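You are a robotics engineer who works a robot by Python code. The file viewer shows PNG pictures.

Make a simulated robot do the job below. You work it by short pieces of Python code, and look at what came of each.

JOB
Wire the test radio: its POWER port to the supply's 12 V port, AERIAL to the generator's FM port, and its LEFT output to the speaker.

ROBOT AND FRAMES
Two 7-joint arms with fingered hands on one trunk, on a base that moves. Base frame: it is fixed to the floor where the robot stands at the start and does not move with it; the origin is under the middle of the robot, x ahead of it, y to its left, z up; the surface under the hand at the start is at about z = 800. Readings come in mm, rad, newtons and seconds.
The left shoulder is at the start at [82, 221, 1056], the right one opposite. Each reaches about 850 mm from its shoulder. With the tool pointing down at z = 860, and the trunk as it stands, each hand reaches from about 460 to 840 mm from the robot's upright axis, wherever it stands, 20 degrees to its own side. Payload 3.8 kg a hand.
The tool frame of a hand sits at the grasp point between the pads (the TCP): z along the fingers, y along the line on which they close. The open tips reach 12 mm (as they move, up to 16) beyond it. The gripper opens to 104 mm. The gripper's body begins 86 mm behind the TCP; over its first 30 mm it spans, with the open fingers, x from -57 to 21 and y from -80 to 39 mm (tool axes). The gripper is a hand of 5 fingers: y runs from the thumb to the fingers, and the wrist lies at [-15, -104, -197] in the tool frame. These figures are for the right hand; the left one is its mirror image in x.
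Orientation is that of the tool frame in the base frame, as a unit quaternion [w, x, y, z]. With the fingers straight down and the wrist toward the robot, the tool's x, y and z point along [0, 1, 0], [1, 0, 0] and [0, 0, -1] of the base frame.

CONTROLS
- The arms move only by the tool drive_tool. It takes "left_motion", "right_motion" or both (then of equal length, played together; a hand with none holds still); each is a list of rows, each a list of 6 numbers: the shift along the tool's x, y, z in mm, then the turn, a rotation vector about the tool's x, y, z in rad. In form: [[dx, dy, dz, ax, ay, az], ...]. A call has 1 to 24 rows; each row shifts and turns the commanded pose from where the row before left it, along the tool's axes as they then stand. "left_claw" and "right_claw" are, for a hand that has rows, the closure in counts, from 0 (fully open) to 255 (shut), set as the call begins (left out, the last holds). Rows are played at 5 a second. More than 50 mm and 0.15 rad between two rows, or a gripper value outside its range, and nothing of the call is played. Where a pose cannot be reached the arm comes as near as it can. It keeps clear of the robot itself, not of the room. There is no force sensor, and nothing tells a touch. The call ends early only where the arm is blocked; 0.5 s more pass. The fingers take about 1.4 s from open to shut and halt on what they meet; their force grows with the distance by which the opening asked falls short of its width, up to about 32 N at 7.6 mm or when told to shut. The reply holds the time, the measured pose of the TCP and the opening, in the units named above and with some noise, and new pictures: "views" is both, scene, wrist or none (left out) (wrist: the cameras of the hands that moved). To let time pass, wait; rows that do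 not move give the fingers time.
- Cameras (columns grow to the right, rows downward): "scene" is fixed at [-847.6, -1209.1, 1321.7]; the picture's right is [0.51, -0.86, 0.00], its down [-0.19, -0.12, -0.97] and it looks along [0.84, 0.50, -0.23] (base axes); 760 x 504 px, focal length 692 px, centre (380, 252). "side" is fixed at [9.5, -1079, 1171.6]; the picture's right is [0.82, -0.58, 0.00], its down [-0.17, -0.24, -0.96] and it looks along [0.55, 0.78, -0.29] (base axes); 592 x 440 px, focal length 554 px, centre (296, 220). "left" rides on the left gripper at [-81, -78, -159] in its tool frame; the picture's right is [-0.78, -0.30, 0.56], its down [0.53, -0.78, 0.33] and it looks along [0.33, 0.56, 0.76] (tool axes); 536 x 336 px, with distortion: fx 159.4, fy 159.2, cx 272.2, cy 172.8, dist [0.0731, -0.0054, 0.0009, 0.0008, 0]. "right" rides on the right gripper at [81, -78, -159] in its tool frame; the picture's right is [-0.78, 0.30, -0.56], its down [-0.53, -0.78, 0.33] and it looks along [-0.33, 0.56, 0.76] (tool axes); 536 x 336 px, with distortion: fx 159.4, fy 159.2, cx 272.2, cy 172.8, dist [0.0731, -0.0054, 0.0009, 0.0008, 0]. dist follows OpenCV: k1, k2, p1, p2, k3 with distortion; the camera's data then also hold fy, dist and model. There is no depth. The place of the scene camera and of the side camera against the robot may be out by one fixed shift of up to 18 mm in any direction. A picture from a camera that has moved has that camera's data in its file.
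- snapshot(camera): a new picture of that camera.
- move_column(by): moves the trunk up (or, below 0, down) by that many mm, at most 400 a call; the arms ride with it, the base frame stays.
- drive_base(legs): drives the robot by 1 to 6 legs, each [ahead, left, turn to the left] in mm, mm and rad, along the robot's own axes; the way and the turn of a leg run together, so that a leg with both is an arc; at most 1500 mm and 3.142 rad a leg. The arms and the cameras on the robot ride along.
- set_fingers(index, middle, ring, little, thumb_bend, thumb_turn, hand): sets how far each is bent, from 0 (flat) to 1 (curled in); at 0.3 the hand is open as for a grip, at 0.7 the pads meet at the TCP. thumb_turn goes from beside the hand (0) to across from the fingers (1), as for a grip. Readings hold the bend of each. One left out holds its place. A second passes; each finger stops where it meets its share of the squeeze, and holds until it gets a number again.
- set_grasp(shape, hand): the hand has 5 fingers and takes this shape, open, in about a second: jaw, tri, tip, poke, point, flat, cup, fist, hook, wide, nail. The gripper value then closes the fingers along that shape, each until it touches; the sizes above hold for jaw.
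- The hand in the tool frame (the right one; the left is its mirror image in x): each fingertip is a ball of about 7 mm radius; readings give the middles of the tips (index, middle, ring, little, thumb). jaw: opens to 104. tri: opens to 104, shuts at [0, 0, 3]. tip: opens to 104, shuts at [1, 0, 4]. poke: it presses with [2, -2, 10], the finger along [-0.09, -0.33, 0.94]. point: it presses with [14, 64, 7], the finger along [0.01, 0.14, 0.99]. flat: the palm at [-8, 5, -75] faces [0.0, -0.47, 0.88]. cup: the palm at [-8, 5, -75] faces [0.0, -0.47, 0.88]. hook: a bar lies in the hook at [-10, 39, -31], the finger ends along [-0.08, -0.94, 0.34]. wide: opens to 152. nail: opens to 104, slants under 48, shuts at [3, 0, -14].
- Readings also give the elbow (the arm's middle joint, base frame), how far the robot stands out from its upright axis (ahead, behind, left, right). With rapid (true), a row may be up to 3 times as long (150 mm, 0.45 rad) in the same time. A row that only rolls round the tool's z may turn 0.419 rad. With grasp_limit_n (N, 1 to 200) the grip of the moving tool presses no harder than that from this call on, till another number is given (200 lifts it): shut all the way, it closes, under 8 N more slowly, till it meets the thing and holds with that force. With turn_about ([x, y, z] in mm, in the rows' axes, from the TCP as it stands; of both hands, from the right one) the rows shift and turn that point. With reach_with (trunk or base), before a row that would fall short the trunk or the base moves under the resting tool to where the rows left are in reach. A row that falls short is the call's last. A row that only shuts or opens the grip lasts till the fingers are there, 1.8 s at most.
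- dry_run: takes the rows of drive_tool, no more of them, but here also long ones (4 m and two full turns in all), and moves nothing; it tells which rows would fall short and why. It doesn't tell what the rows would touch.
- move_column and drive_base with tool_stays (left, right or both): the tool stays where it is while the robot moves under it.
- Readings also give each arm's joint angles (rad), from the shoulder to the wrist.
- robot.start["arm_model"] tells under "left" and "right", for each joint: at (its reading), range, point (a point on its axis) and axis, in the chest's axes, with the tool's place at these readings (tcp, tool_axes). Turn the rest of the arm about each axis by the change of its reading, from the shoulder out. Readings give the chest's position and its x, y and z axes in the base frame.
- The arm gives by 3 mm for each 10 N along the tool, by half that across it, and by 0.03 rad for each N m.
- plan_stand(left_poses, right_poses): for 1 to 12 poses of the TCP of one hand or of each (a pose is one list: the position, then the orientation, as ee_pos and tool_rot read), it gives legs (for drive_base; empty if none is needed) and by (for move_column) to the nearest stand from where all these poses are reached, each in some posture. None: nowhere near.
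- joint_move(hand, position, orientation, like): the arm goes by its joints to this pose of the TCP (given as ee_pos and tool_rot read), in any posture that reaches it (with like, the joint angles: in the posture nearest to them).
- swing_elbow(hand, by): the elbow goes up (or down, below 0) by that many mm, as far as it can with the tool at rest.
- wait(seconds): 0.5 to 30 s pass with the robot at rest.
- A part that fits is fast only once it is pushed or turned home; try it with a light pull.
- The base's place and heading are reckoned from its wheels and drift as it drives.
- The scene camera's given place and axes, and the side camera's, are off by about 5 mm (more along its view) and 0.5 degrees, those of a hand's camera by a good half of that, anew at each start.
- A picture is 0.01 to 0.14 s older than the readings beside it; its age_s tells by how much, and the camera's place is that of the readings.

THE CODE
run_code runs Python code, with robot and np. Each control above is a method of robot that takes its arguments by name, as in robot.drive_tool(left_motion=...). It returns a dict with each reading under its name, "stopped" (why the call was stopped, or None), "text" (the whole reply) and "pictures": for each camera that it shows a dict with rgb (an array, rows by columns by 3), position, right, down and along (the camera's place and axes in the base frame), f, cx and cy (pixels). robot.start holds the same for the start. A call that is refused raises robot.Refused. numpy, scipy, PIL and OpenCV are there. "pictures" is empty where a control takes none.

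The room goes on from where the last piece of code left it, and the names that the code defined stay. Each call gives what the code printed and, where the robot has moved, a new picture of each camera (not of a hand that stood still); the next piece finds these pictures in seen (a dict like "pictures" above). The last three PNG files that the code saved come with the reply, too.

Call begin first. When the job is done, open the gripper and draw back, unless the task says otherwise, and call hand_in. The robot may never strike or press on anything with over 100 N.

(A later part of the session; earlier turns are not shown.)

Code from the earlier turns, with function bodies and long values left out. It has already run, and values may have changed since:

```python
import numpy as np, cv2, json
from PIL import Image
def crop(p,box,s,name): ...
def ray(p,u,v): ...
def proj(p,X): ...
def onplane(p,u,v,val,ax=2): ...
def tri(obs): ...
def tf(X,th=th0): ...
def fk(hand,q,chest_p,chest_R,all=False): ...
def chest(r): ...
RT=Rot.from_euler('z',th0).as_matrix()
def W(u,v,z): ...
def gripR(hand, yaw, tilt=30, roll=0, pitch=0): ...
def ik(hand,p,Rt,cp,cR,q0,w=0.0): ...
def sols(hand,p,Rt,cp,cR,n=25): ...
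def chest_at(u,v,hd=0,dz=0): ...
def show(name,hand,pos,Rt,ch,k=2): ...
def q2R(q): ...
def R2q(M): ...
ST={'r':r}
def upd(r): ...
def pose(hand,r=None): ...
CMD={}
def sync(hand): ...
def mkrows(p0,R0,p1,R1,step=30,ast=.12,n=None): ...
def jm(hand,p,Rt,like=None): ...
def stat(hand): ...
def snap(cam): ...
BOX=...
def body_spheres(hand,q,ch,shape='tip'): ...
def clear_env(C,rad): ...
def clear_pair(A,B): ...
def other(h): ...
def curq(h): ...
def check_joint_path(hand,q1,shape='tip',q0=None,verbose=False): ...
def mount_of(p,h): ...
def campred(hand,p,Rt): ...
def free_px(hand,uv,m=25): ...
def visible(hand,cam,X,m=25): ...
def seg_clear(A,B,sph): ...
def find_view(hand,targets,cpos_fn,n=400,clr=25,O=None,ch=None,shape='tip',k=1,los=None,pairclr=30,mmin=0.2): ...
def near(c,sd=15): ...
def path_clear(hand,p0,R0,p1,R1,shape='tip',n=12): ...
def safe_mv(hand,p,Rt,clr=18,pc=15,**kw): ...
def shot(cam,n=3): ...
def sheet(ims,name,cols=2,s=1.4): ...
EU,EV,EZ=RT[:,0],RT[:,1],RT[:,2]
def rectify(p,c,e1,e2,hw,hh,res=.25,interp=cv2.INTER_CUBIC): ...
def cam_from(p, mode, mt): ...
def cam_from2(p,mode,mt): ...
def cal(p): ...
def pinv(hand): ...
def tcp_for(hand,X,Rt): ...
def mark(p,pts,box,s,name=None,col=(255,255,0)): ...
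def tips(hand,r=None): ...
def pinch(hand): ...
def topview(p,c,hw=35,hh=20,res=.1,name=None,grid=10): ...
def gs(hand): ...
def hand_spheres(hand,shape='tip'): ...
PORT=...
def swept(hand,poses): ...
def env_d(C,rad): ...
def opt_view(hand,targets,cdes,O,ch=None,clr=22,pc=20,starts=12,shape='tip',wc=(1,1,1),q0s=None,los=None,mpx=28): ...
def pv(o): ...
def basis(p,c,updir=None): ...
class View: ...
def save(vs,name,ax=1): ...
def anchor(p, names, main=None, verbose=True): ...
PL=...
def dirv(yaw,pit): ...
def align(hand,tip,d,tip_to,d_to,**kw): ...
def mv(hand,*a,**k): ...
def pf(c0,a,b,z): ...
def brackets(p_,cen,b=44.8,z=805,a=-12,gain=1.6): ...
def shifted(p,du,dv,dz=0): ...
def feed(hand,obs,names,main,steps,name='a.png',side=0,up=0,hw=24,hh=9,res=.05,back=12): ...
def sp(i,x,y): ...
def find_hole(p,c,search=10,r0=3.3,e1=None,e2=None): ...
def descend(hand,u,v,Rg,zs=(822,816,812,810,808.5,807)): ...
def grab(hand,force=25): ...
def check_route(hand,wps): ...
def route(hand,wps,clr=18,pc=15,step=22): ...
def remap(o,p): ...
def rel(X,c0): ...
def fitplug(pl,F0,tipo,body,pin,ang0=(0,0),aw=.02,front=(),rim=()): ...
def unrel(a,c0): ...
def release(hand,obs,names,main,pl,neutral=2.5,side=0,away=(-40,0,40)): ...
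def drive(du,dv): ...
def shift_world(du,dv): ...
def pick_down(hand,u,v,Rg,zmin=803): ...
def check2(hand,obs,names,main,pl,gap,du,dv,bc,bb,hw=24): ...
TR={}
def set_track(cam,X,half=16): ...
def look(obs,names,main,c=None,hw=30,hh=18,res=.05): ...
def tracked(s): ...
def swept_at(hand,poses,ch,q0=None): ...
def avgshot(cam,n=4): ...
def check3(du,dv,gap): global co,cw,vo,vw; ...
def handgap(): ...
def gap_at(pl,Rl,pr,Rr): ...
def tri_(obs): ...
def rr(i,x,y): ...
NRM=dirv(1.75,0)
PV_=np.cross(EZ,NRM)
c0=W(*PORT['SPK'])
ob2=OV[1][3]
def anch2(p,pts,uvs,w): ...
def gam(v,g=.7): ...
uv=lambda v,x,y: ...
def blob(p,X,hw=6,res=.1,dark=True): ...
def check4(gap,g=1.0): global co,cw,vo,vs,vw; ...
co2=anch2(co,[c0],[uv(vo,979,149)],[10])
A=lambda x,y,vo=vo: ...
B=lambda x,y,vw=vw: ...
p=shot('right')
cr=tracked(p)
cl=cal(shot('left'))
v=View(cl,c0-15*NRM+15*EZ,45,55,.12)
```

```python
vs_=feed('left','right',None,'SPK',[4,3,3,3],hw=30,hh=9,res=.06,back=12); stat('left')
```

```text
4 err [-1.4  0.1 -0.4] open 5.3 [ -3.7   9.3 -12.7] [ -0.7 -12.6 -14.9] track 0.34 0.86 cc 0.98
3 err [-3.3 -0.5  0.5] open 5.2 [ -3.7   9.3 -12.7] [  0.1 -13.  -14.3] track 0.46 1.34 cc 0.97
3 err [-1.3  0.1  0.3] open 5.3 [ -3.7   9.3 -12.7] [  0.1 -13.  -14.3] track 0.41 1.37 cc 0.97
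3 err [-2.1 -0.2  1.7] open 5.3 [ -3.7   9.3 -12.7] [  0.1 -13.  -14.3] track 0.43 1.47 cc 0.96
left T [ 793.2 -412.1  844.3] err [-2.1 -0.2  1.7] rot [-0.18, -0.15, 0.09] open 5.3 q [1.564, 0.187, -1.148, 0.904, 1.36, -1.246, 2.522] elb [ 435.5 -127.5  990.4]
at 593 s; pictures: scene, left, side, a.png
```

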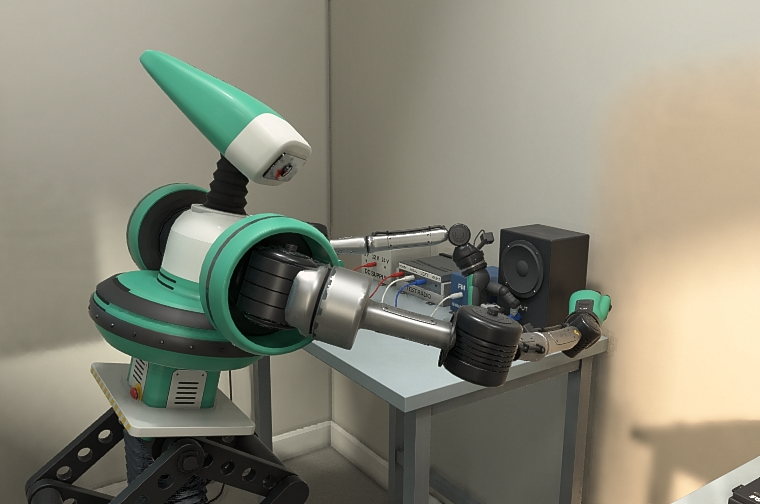

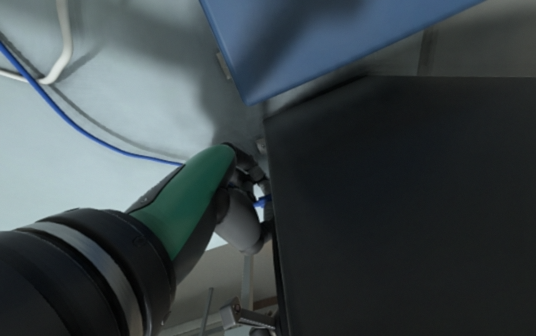

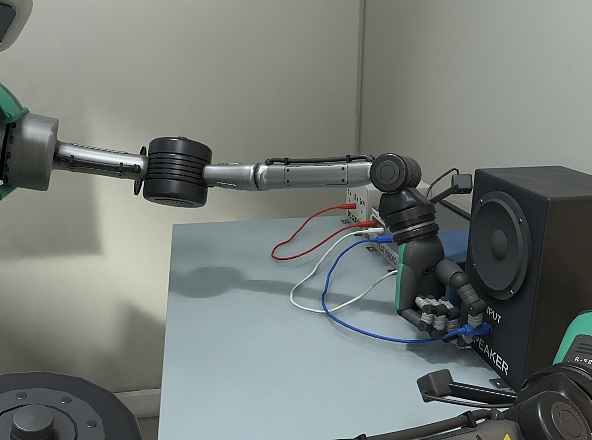

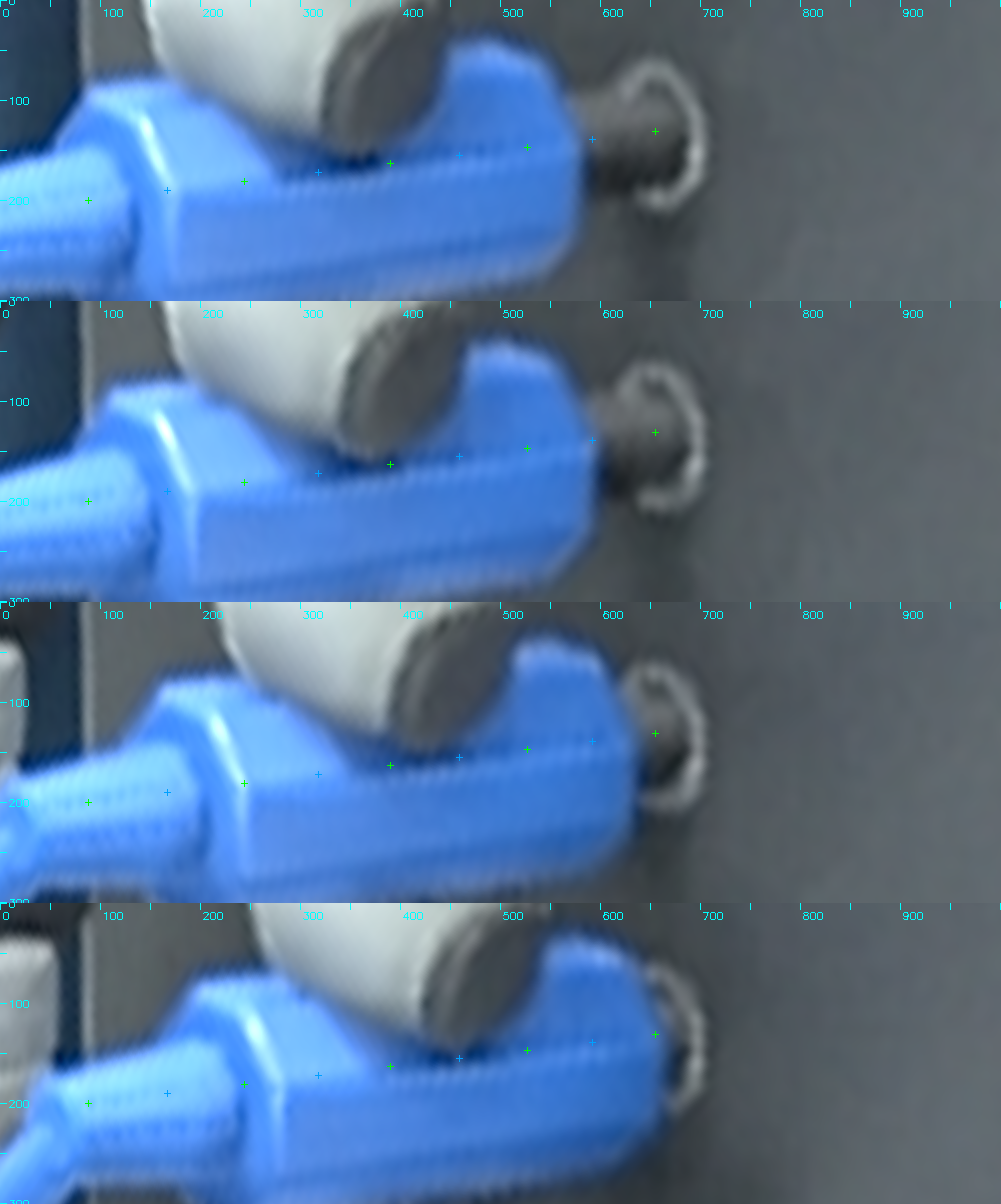

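```python
vs_=feed('left','right',None,'SPK',[2.5,2,2],up=-.3,hw=30,hh=9,res=.06,back=12); stat('left')
p=shot('right'); Image.fromarray(cv2.resize(np.clip(255*(p['rgb'][:200,:280]/255.)**.7,0,255).astype(np.uint8),None,fx=3.5,fy=3.5,interpolation=cv2.INTER_CUBIC)).save('b.png')
```

```text
2.5 err [-3.1 -0.4  0.5] open 5.3 [ -3.7   9.3 -12.7] [  0.1 -13.  -14.3] track 0.43 1.47 cc 0.96
2 err [-1.6  0.3  1. ] open 5.3 [ -3.7   9.3 -12.7] [  0.1 -13.  -14.3] track 0.37 1.37 cc 0.96
2 err [-4.5 -1.   0.4] open 5.3 [ -3.7   9.3 -12.7] [ -0.2 -13.4 -15.7] track 0.56 1.93 cc 0.96
left T [ 797.3 -412.7  842.7] err [-4.5 -1.   0.4] rot [-0.15, -0.07, 0.19] open 5.3 q [1.573, 0.161, -1.143, 0.85, 1.365, -1.246, 2.494] elb [ 440.5 -129.2  992.3]
at 596 s; pictures: scene, left, side, a.png, b.png
```

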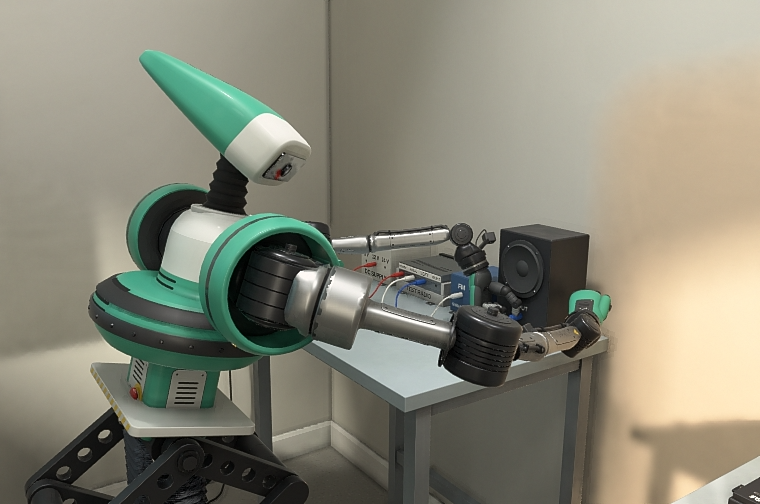

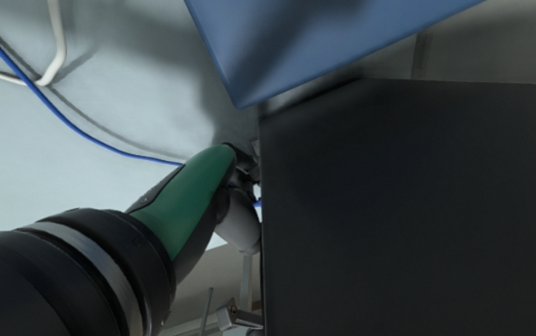

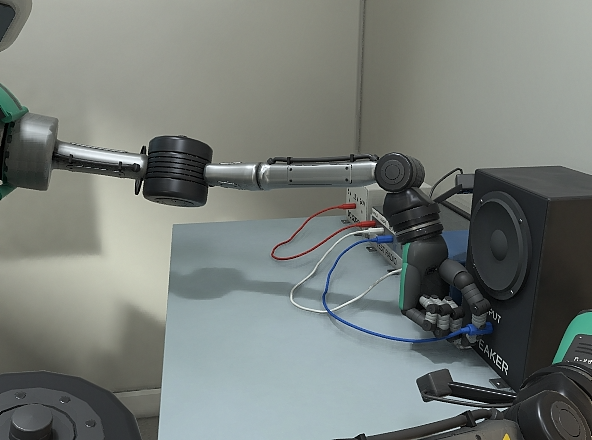

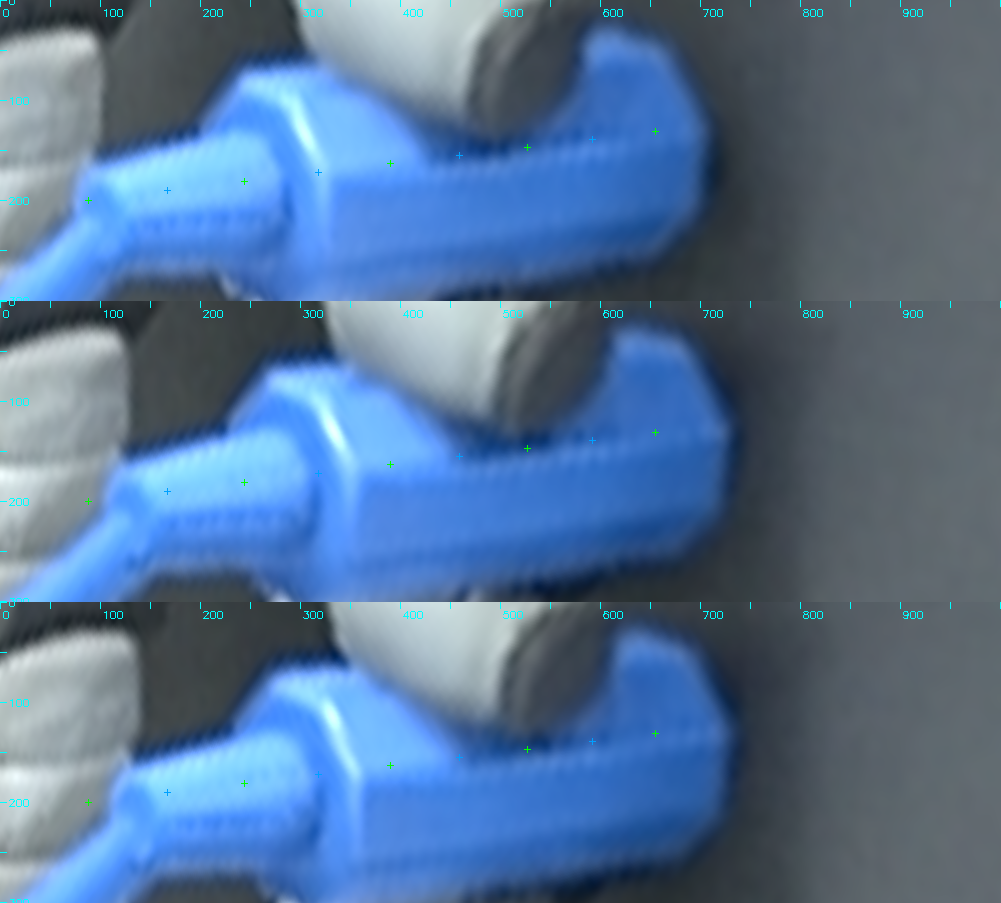

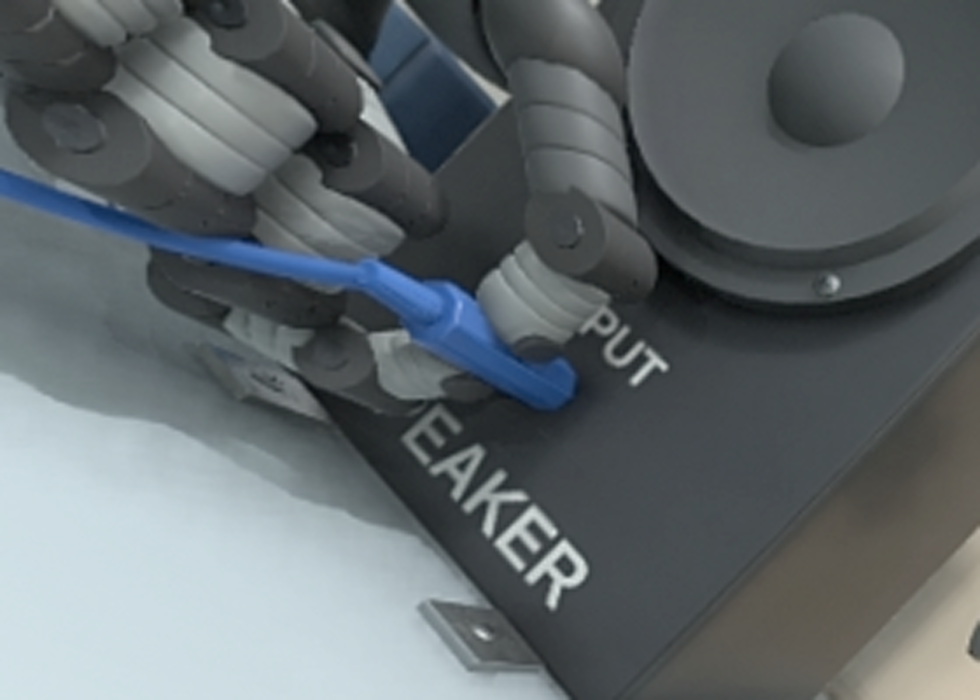

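```python
vs_=feed('left','right',None,'SPK',[1.5,-5.5,-3.5,-2.5],hw=30,hh=9,res=.06,back=12); stat('left')
```

```text
!! off by 5.0 mm 0.2 deg clock: 596.2
1.5 err [-4.7 -1.4 -0.1] open 5.4 [ -3.7   9.3 -12.7] [  1.6 -11.8 -16.5] track 0.64 2.21 cc 0.96
-5.5 err [ 0.4 -0.7  0.1] open 5.2 [ -3.7   9.3 -12.7] [ -0.4 -13.  -14.5] track 0.13 0.69 cc 0.97
-3.5 err [ 1.1 -0.3  0.9] open 5.3 [ -4.6   9.7 -12.4] [ -1.2 -13.3 -15.1] track 0.14 0.05 cc 0.97
-2.5 err [3.4 0.7 0.1] open 3.7 [ -4.4   8.  -12.5] [ -1.8 -14.1 -14.4] track -0.11 -0.60 cc 0.97
left T [ 795.3 -411.4  842.4] err [3.4 0.7 0.1] rot [-0.08, -0.39, 0.11] open 3.7 q [1.562, 0.187, -1.141, 0.904, 1.353, -1.248, 2.517] elb [ 436.1 -127.8  989.7]
at 601 s; pictures: scene, side, a.png
```

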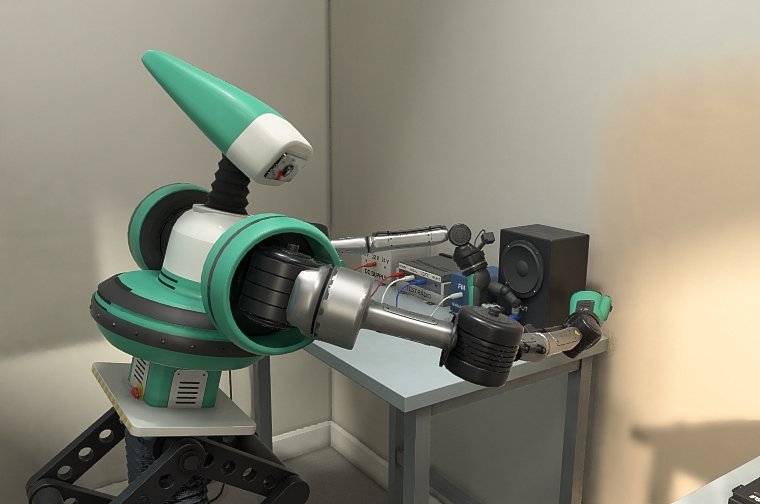

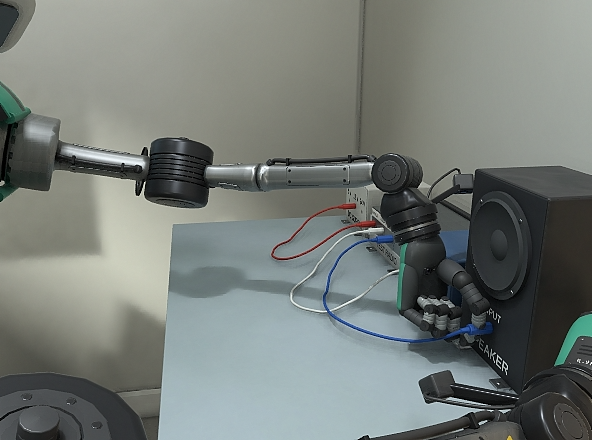

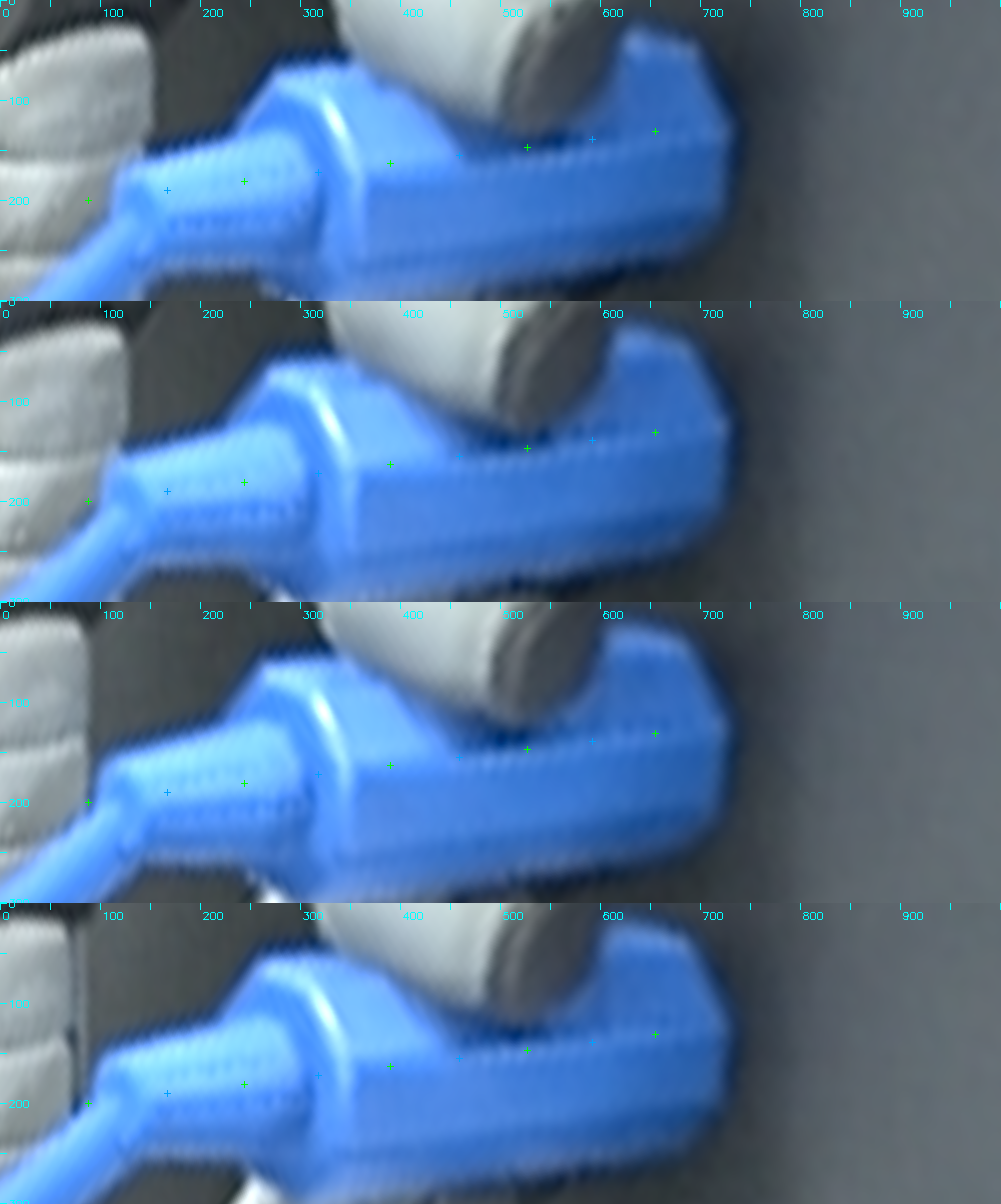

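```python
mv('left',CMD['left'][0]+2.5*NRM,step=1.5)
mv('left',claw=203); upd(robot.wait(seconds=.5)); gs('left')
v1=look('right',None,'SPK',c=c0-15*NRM,hw=45,hh=30,res=.1)
zt=CMD['left'][1][:,2]; print(RT.T@zt)
mv('left',CMD['left'][0]-3*NRM,step=3)
mv('left',CMD['left'][0]-30*zt,step=5)
v2=look('right',None,'SPK',c=c0-15*NRM,hw=45,hh=30,res=.1)
save([v1,v2],'a.png',0); stat('left')
```

```text
open 22.1 [ -2.2  17.7 -14.7] [ -1.3 -19.1 -15.8] dist 36.8 pinch [ 792.2 -399.   847.3]
track -0.11 0.00 cc 0.97
[ 0.3 -0.8 -0.4]
track 0.06 0.10 cc 1.00
left T [ 782.8 -386.   853. ] err [ 2.   0.9 -1.9] rot [-0.15, -0.21, -0.01] open 22.1 q [1.541, 0.295, -1.119, 1.056, 1.356, -1.288, 2.559] elb [429.4 -96.5 987.5]
at 606 s; pictures: scene, left, side, a.png
```

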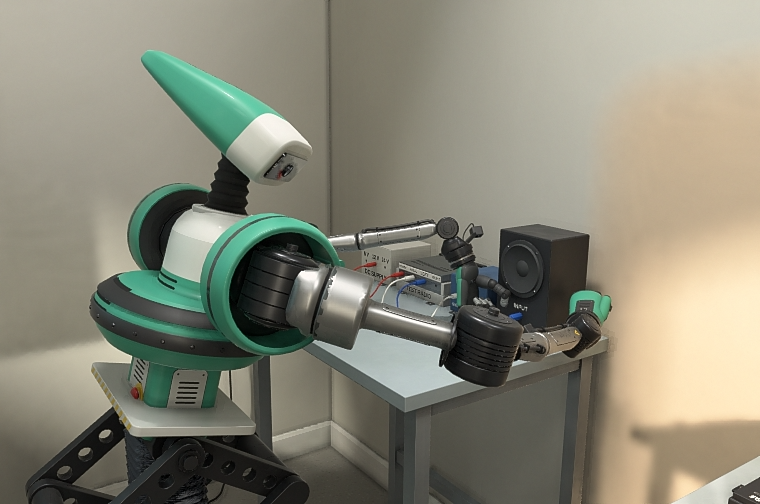

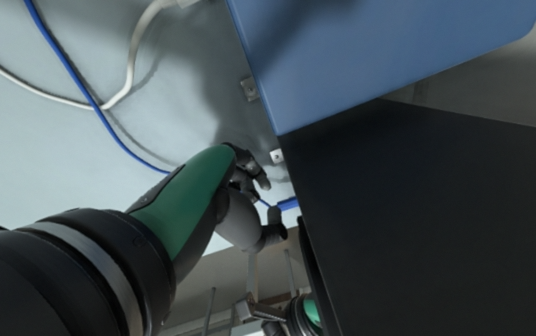

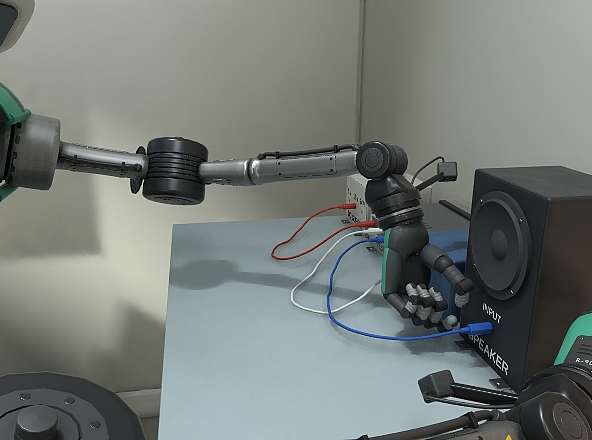

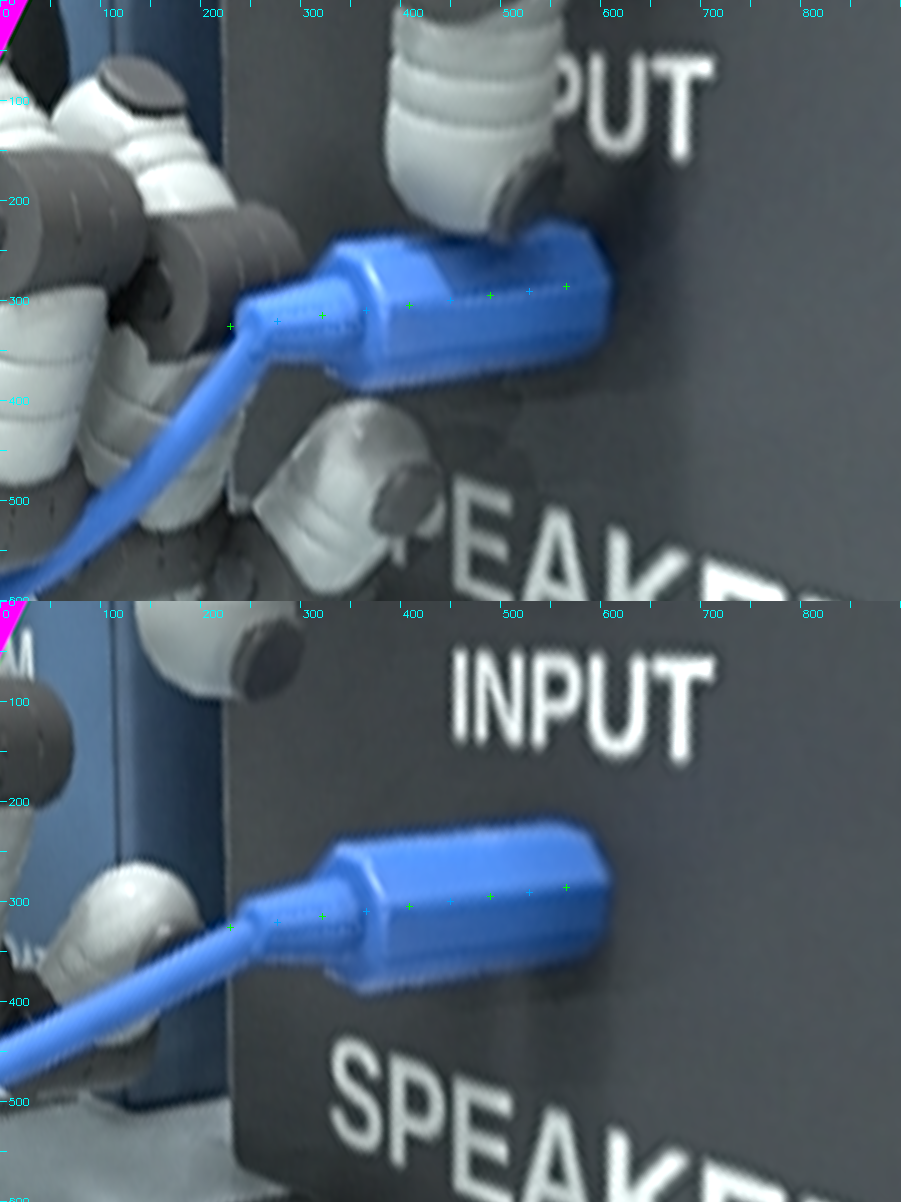

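```python
mv('left',CMD['left'][0]+W(-10,8,14),step=6)
mv('left',CMD['left'][0]+W(-15,3,45),step=10)
mv('left',CMD['left'][0]+W(-70,20,50),step=16); stat('left')
v2=look('right',None,'SPK',c=c0-15*NRM,hw=45,hh=22,res=.1); v2.plug(c0,NRM,PL['blue']); save([v2],'a.png',0)
ok=route('right',[(ob2['p']+W(-30,-50,30),ob2['R']),(ob2['p']+W(-130,-100,110),ob2['R'])],step=18); print(ok)
```

```text
left T [ 686.7 -355.7  963.9] err [0.8 0.2 0. ] rot [-0.13, -0.28, 0.3] open 22.1 q [1.604, 0.586, -1.04, 1.609, 1.461, -1.485, 2.857] elb [ 409.   -14.3 1012.5]
track 0.17 0.48 cc 0.99
  leg [ 26. 195.]
  leg [ 72. 223.]
every row is in reach
right T [ 851.3 -570.7  884. ] err [-0.7 -2.   0.5] rot [-0.08, -0.18, 0.03] open 27.5 q [1.51, 0.852, -1.456, 1.237, 0.494, 0.234, 0.745] elb [ 367.1 -797.7  993.4]
right T [ 752.5 -620.6  963.8] err [ 0.5 -2.   0.3] rot [-0.08, -0.18, 0.03] open 27.5 q [1.716, 1.29, -1.576, 1.747, 0.457, 0.131, 0.901] elb [ 270.4 -870.5 1047.8]
True
at 614 s; pictures: scene, right, left, side, a.png
```

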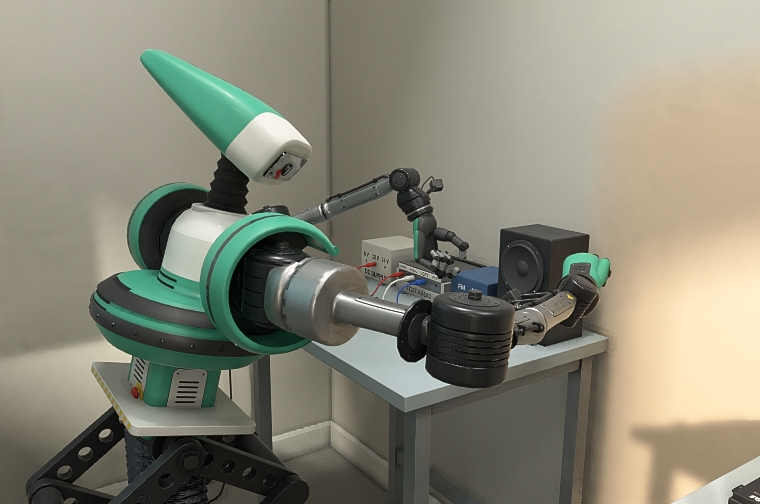

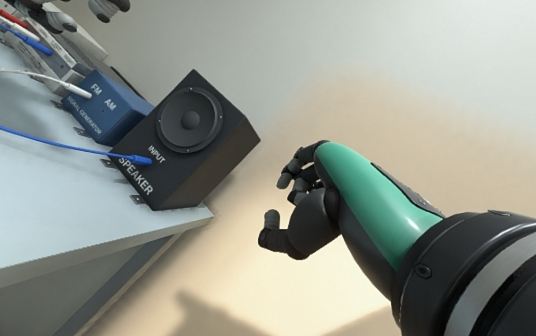

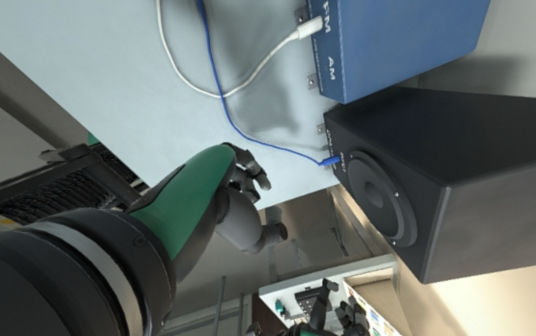

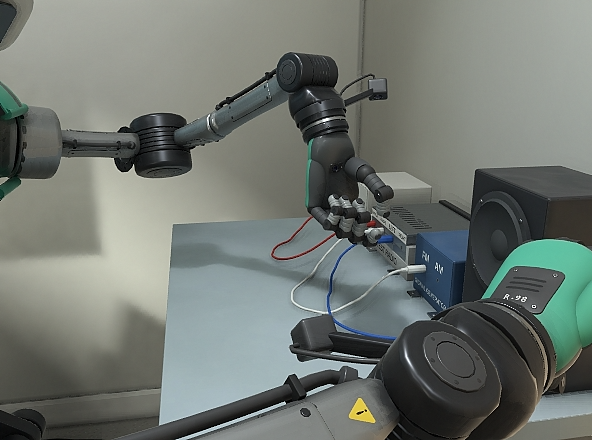

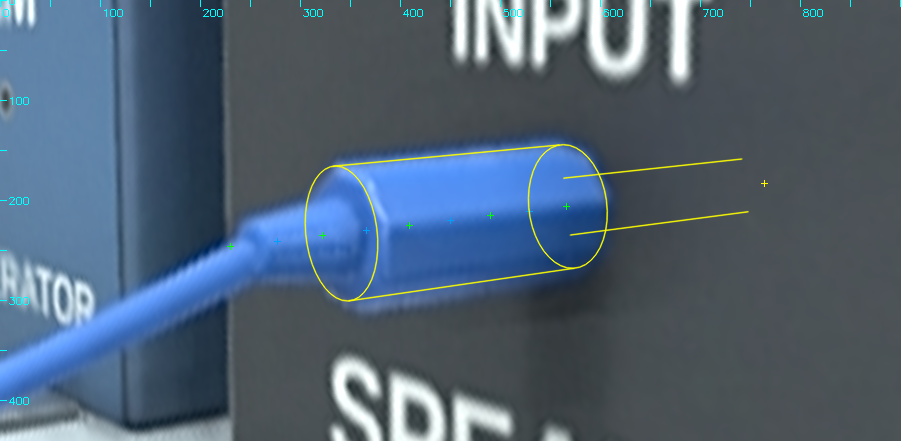

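```python
BOX['cables']=([560,-420,800],[805,170,862])
ch=chest(ST['r']); O=body_spheres('right',curq('right'),ch)
FV=[]
for cd,ks in(((745,-140,950),['FM','LEFT','AERIAL','POWER']),((745,90,950),['12V','POWER','AERIAL','LEFT'])):
    tg=[W(*PORT[k]) for k in ks]+[W(*PORT[ks[0]])-40*NRM]
    o=opt_view('left',tg,cd,O,ch=ch,starts=12,clr=38,q0s=np.array(curq('left'))-np.array([0,0,0,0,.5,-.5,1.2])); print(cd)
    for i in(0,2,4,6,8): pv(o[i])
    FV.append(o)
```

```text
(745, -140, 950)
cost 215 cam [ 688. -175.  962.] tcp [853. -74. 939.] env 37 pair 403 vis 0.00 [1.77, 0.8, -1.51, 1.4, 0.51, -0.81, 0.24] elb [ 375.   35. 1048.] px [423.  60.]
cost 403 cam [ 752. -196. 1025.] tcp [691. -57. 902.] env 37 pair 364 vis 0.01 [1.99, 0.62, -1.71, 1.17, 1.19, -1.81, 1.0] elb [ 403.   -9. 1097.] px [525.  24.]
cost 404 cam [ 752. -195. 1025.] tcp [691. -57. 902.] env 37 pair 364 vis 0.01 [2.1, 0.6, -1.89, 1.17, 1.32, -1.73, 1.03] elb [ 401.  -12. 1118.] px [525.  24.]
cost 607 cam [ 753. -141. 1065.] tcp [644. -86. 914.] env 37 pair 431 vis -0.03 [2.11, 0.74, -1.83, 1.19, 1.7, -1.81, 1.26] elb [ 379.   20. 1118.] px [491.  46.]
cost 836 cam [ 762. -141. 1084.] tcp [ 641. -171.  933.] env 35 pair 435 vis 0.00 [1.86, 0.69, -1.48, 0.97, 2.06, -1.81, 0.98] elb [ 394.   10. 1069.] px [290.  39.]
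(745, 90, 950)
cost 185 cam [694. 108. 978.] tcp [886.  76. 964.] env 37 pair 562 vis 0.00 [1.78, 0.86, -1.43, 0.93, 1.57, -0.61, -2.18] elb [ 363.   48. 1053.] px [442.  97.]
cost 280 cam [682.  62. 983.] tcp [873.  77. 947.] env 37 pair 553 vis 0.00 [1.65, 0.76, -1.0, 0.72, 1.63, -0.81, -1.69] elb [ 378.   29. 1033.] px [432. 276.]
cost 354 cam [682. 144. 975.] tcp [843.  34. 964.] env 37 pair 406 vis 0.01 [1.71, -0.07, 1.33, 1.03, -0.31, -1.58, 2.8] elb [ 445. -145. 1032.] px [482.  98.]
cost 558 cam [ 742.  140. 1048.] tcp [707.  -4. 921.] env 37 pair 563 vis 0.01 [1.86, 0.87, -1.4, 0.85, 1.86, -1.8, 2.5] elb [ 361.   49. 1071.] px [469.  32.]
cost 694 cam [637.  42. 926.] tcp [ 810.   89. 1002.] env 36 pair 513 vis 0.01 [0.95, 0.64, -0.42, 1.46, 2.66, 0.84, 1.73] elb [326.  10. 890.] px [335.  58.]
at 614 s; pictures: none, as the robot has not moved
```

```python
f=FV[0][0]; FS=[]
if route('left',[(f['p']+W(-110,-60,110),f['R']),(f['p']+W(0,0,12),f['R'])],clr=28):
    FS.append(cal(shot('left')))
    if route('left',[(f['p']+W(-20,200,30),f['R'])],clr=28): FS.append(cal(shot('left')))
rows=[]
for s,ks in zip(FS,(['FM','LEFT','AERIAL'],['AERIAL','POWER','12V'])):
    rows.append(np.concatenate([View(s,W(*PORT[k])-10*NRM+8*EZ,36,30,.17).im for k in ks],1))
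Image.fromarray(np.concatenate(rows,0)).save('a.png')
```

```text
leg [ 65. 232.]
  leg [ 49. 366.]
every row is in reach
left T [ 742.6 -134.4 1048.2] err [-0.1 -0.2 -0.9] rot [0.17, -0.11, -0.15] open 22.1 q [2.152, 0.939, -1.641, 1.876, 0.71, -1.169, 0.33] elb [ 336.5   63.2 1111.6]
left T [853.8 -73.7 952.1] err [1.2 0.5 1. ] rot [0.03, -0.12, 0.09] open 22.1 q [1.937, 0.798, -1.723, 1.395, 0.581, -0.773, 0.323] elb [ 375.    34.5 1078.8]
  leg [ 45. 404.]
every row is in reach
left T [833.3 126.8 969.8] err [0.6 1.  0.7] rot [-0.01, -0.29, 0.13] open 22.1 q [2.005, 1.065, -1.768, 1.189, 1.101, -0.445, -0.307] elb [ 314.7   83.9 1082.2]
at 626 s; pictures: scene, left, side, a.png
```

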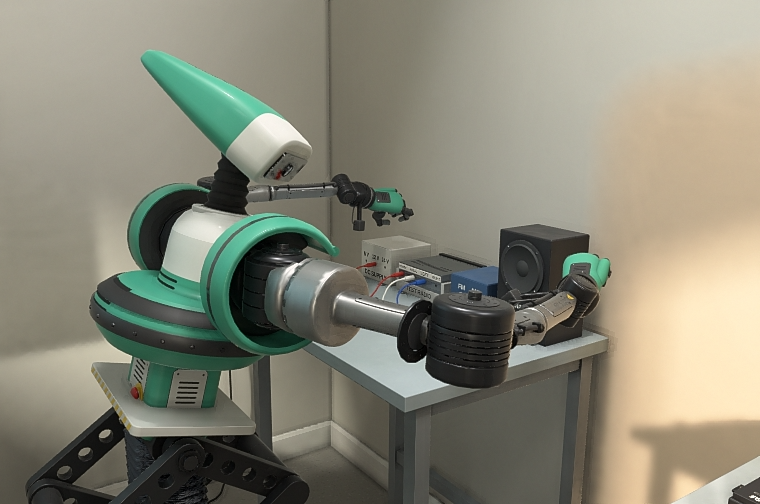

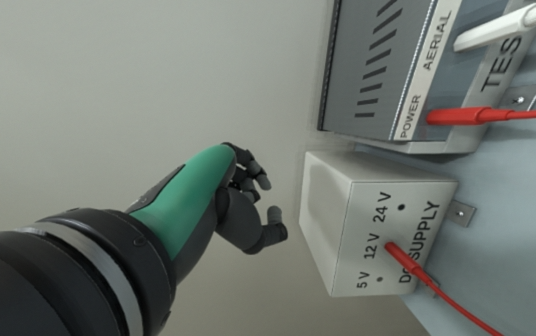

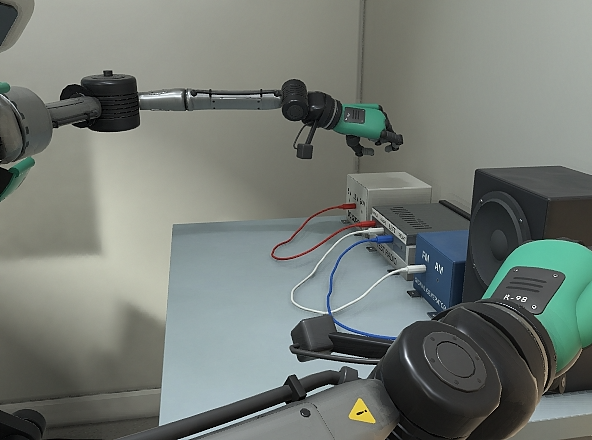

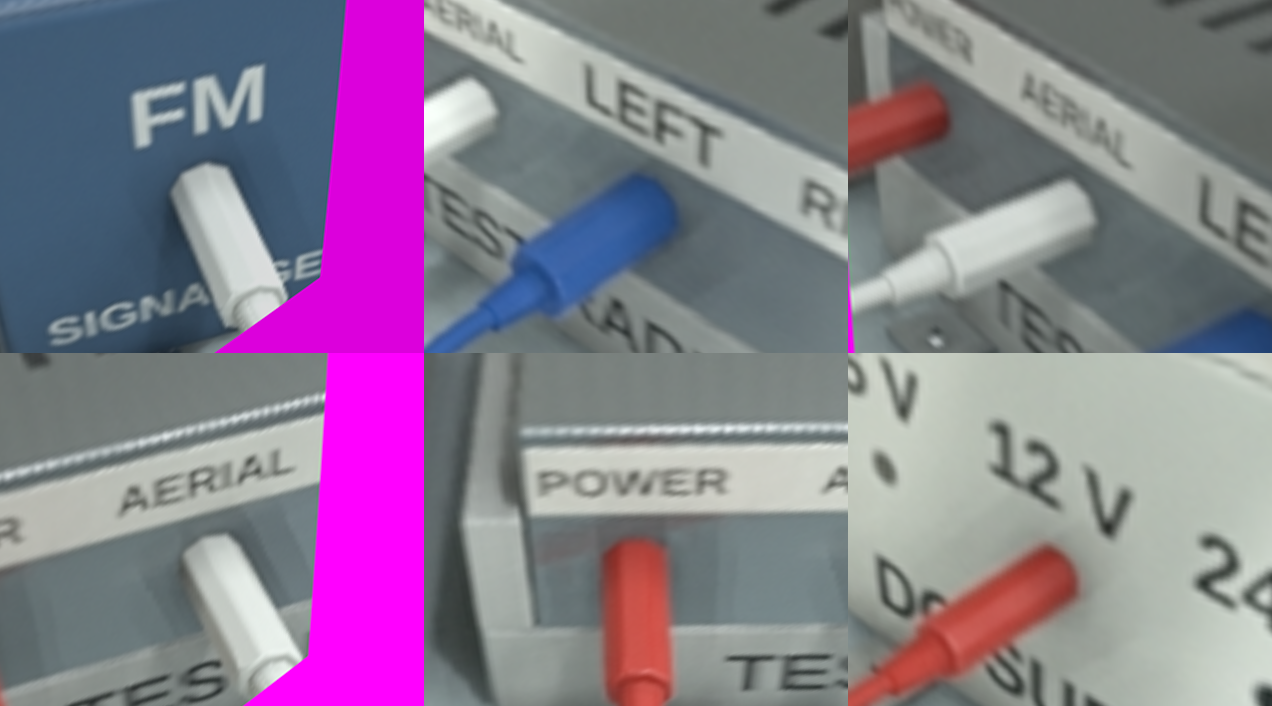

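```python
a=route('left',[(CMD['left'][0]+W(-110,-60,70),f['R']),(W(620,-80,1070),gripR('left',-50,30,-5))],clr=30)
b=route('right',[(W(640,-620,1040),gripR('right',50,35,10))],clr=30); print(a,b)
if a and b:
    mv('left',claw=0); mv('right',claw=0); drive(-120,0); upd(robot.wait(seconds=2)); print(ST['r']['left_opening'],ST['r']['right_opening'])
```

```text
leg [ 51. 563.]
  leg [155. 504.]
every row is in reach
left T [ 723.5   66.6 1039.3] err [0.9 0.8 0.2] rot [0.08, -0.25, -0.06] open 22.1 q [2.189, 1.379, -1.702, 1.806, 0.918, -0.805, -0.096] elb [ 230.8  122.8 1081.2]
left T [ 621.9  -80.2 1070.5] err [ 1.9 -0.2  0.5] rot [-0.24, 0.09, -0.04] open 22.1 q [2.231, 1.335, -1.468, 1.983, 1.393, -1.426, 1.534] elb [ 232.4  119.9 1102.5]
  leg [132. 434.]
every row is in reach
right T [ 638.6 -620.7 1040.4] err [-1.4 -0.7  0.4] rot [0.02, -0.2, -0.06] open 27.5 q [1.972, 1.274, -1.283, 2.028, 1.333, -1.386, 1.728] elb [ 273.3 -869.  1086.8]
True True
[-200.2, -328.6, -0.426] [ -42.6 -382.4    0. ] [620.0, 372.0, 565.0, 562.0]
left T [ 505.7  -79.4 1068.6] err [0. 0. 0.] rot [0.0, 0.0, 0.0] open 98.9 q [2.231, 1.333, -1.466, 1.981, 1.393, -1.426, 1.532] elb [ 116.7  118.1 1106.2]
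right T [ 524.6 -624.  1038. ] err [0. 0. 0.] rot [0.0, 0.0, 0.0] open 91.7 q [1.972, 1.274, -1.283, 2.026, 1.332, -1.386, 1.724] elb [ 153.7 -872.9 1085.7]
98.9 91.7
at 650 s; pictures: scene, right, left, side
```

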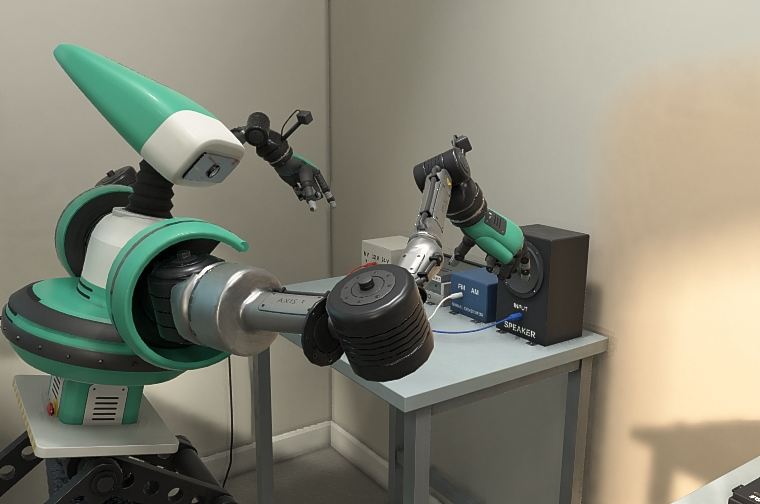

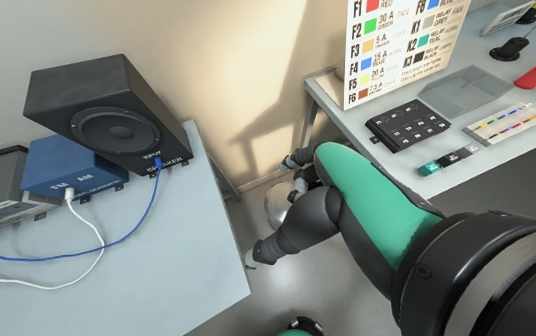

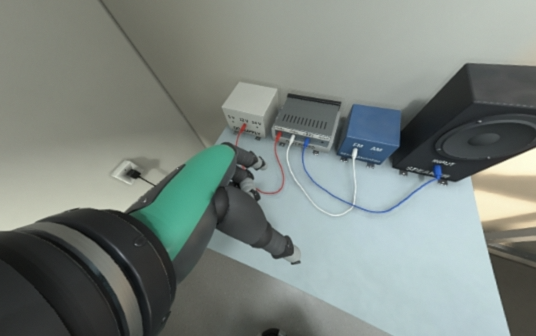

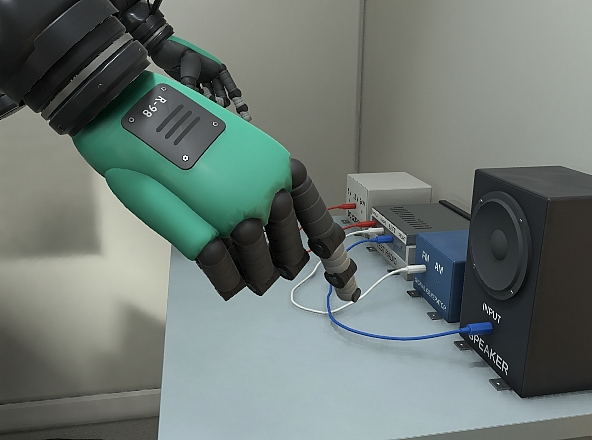

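Request:
hand_in()

```text
Handed in.
```

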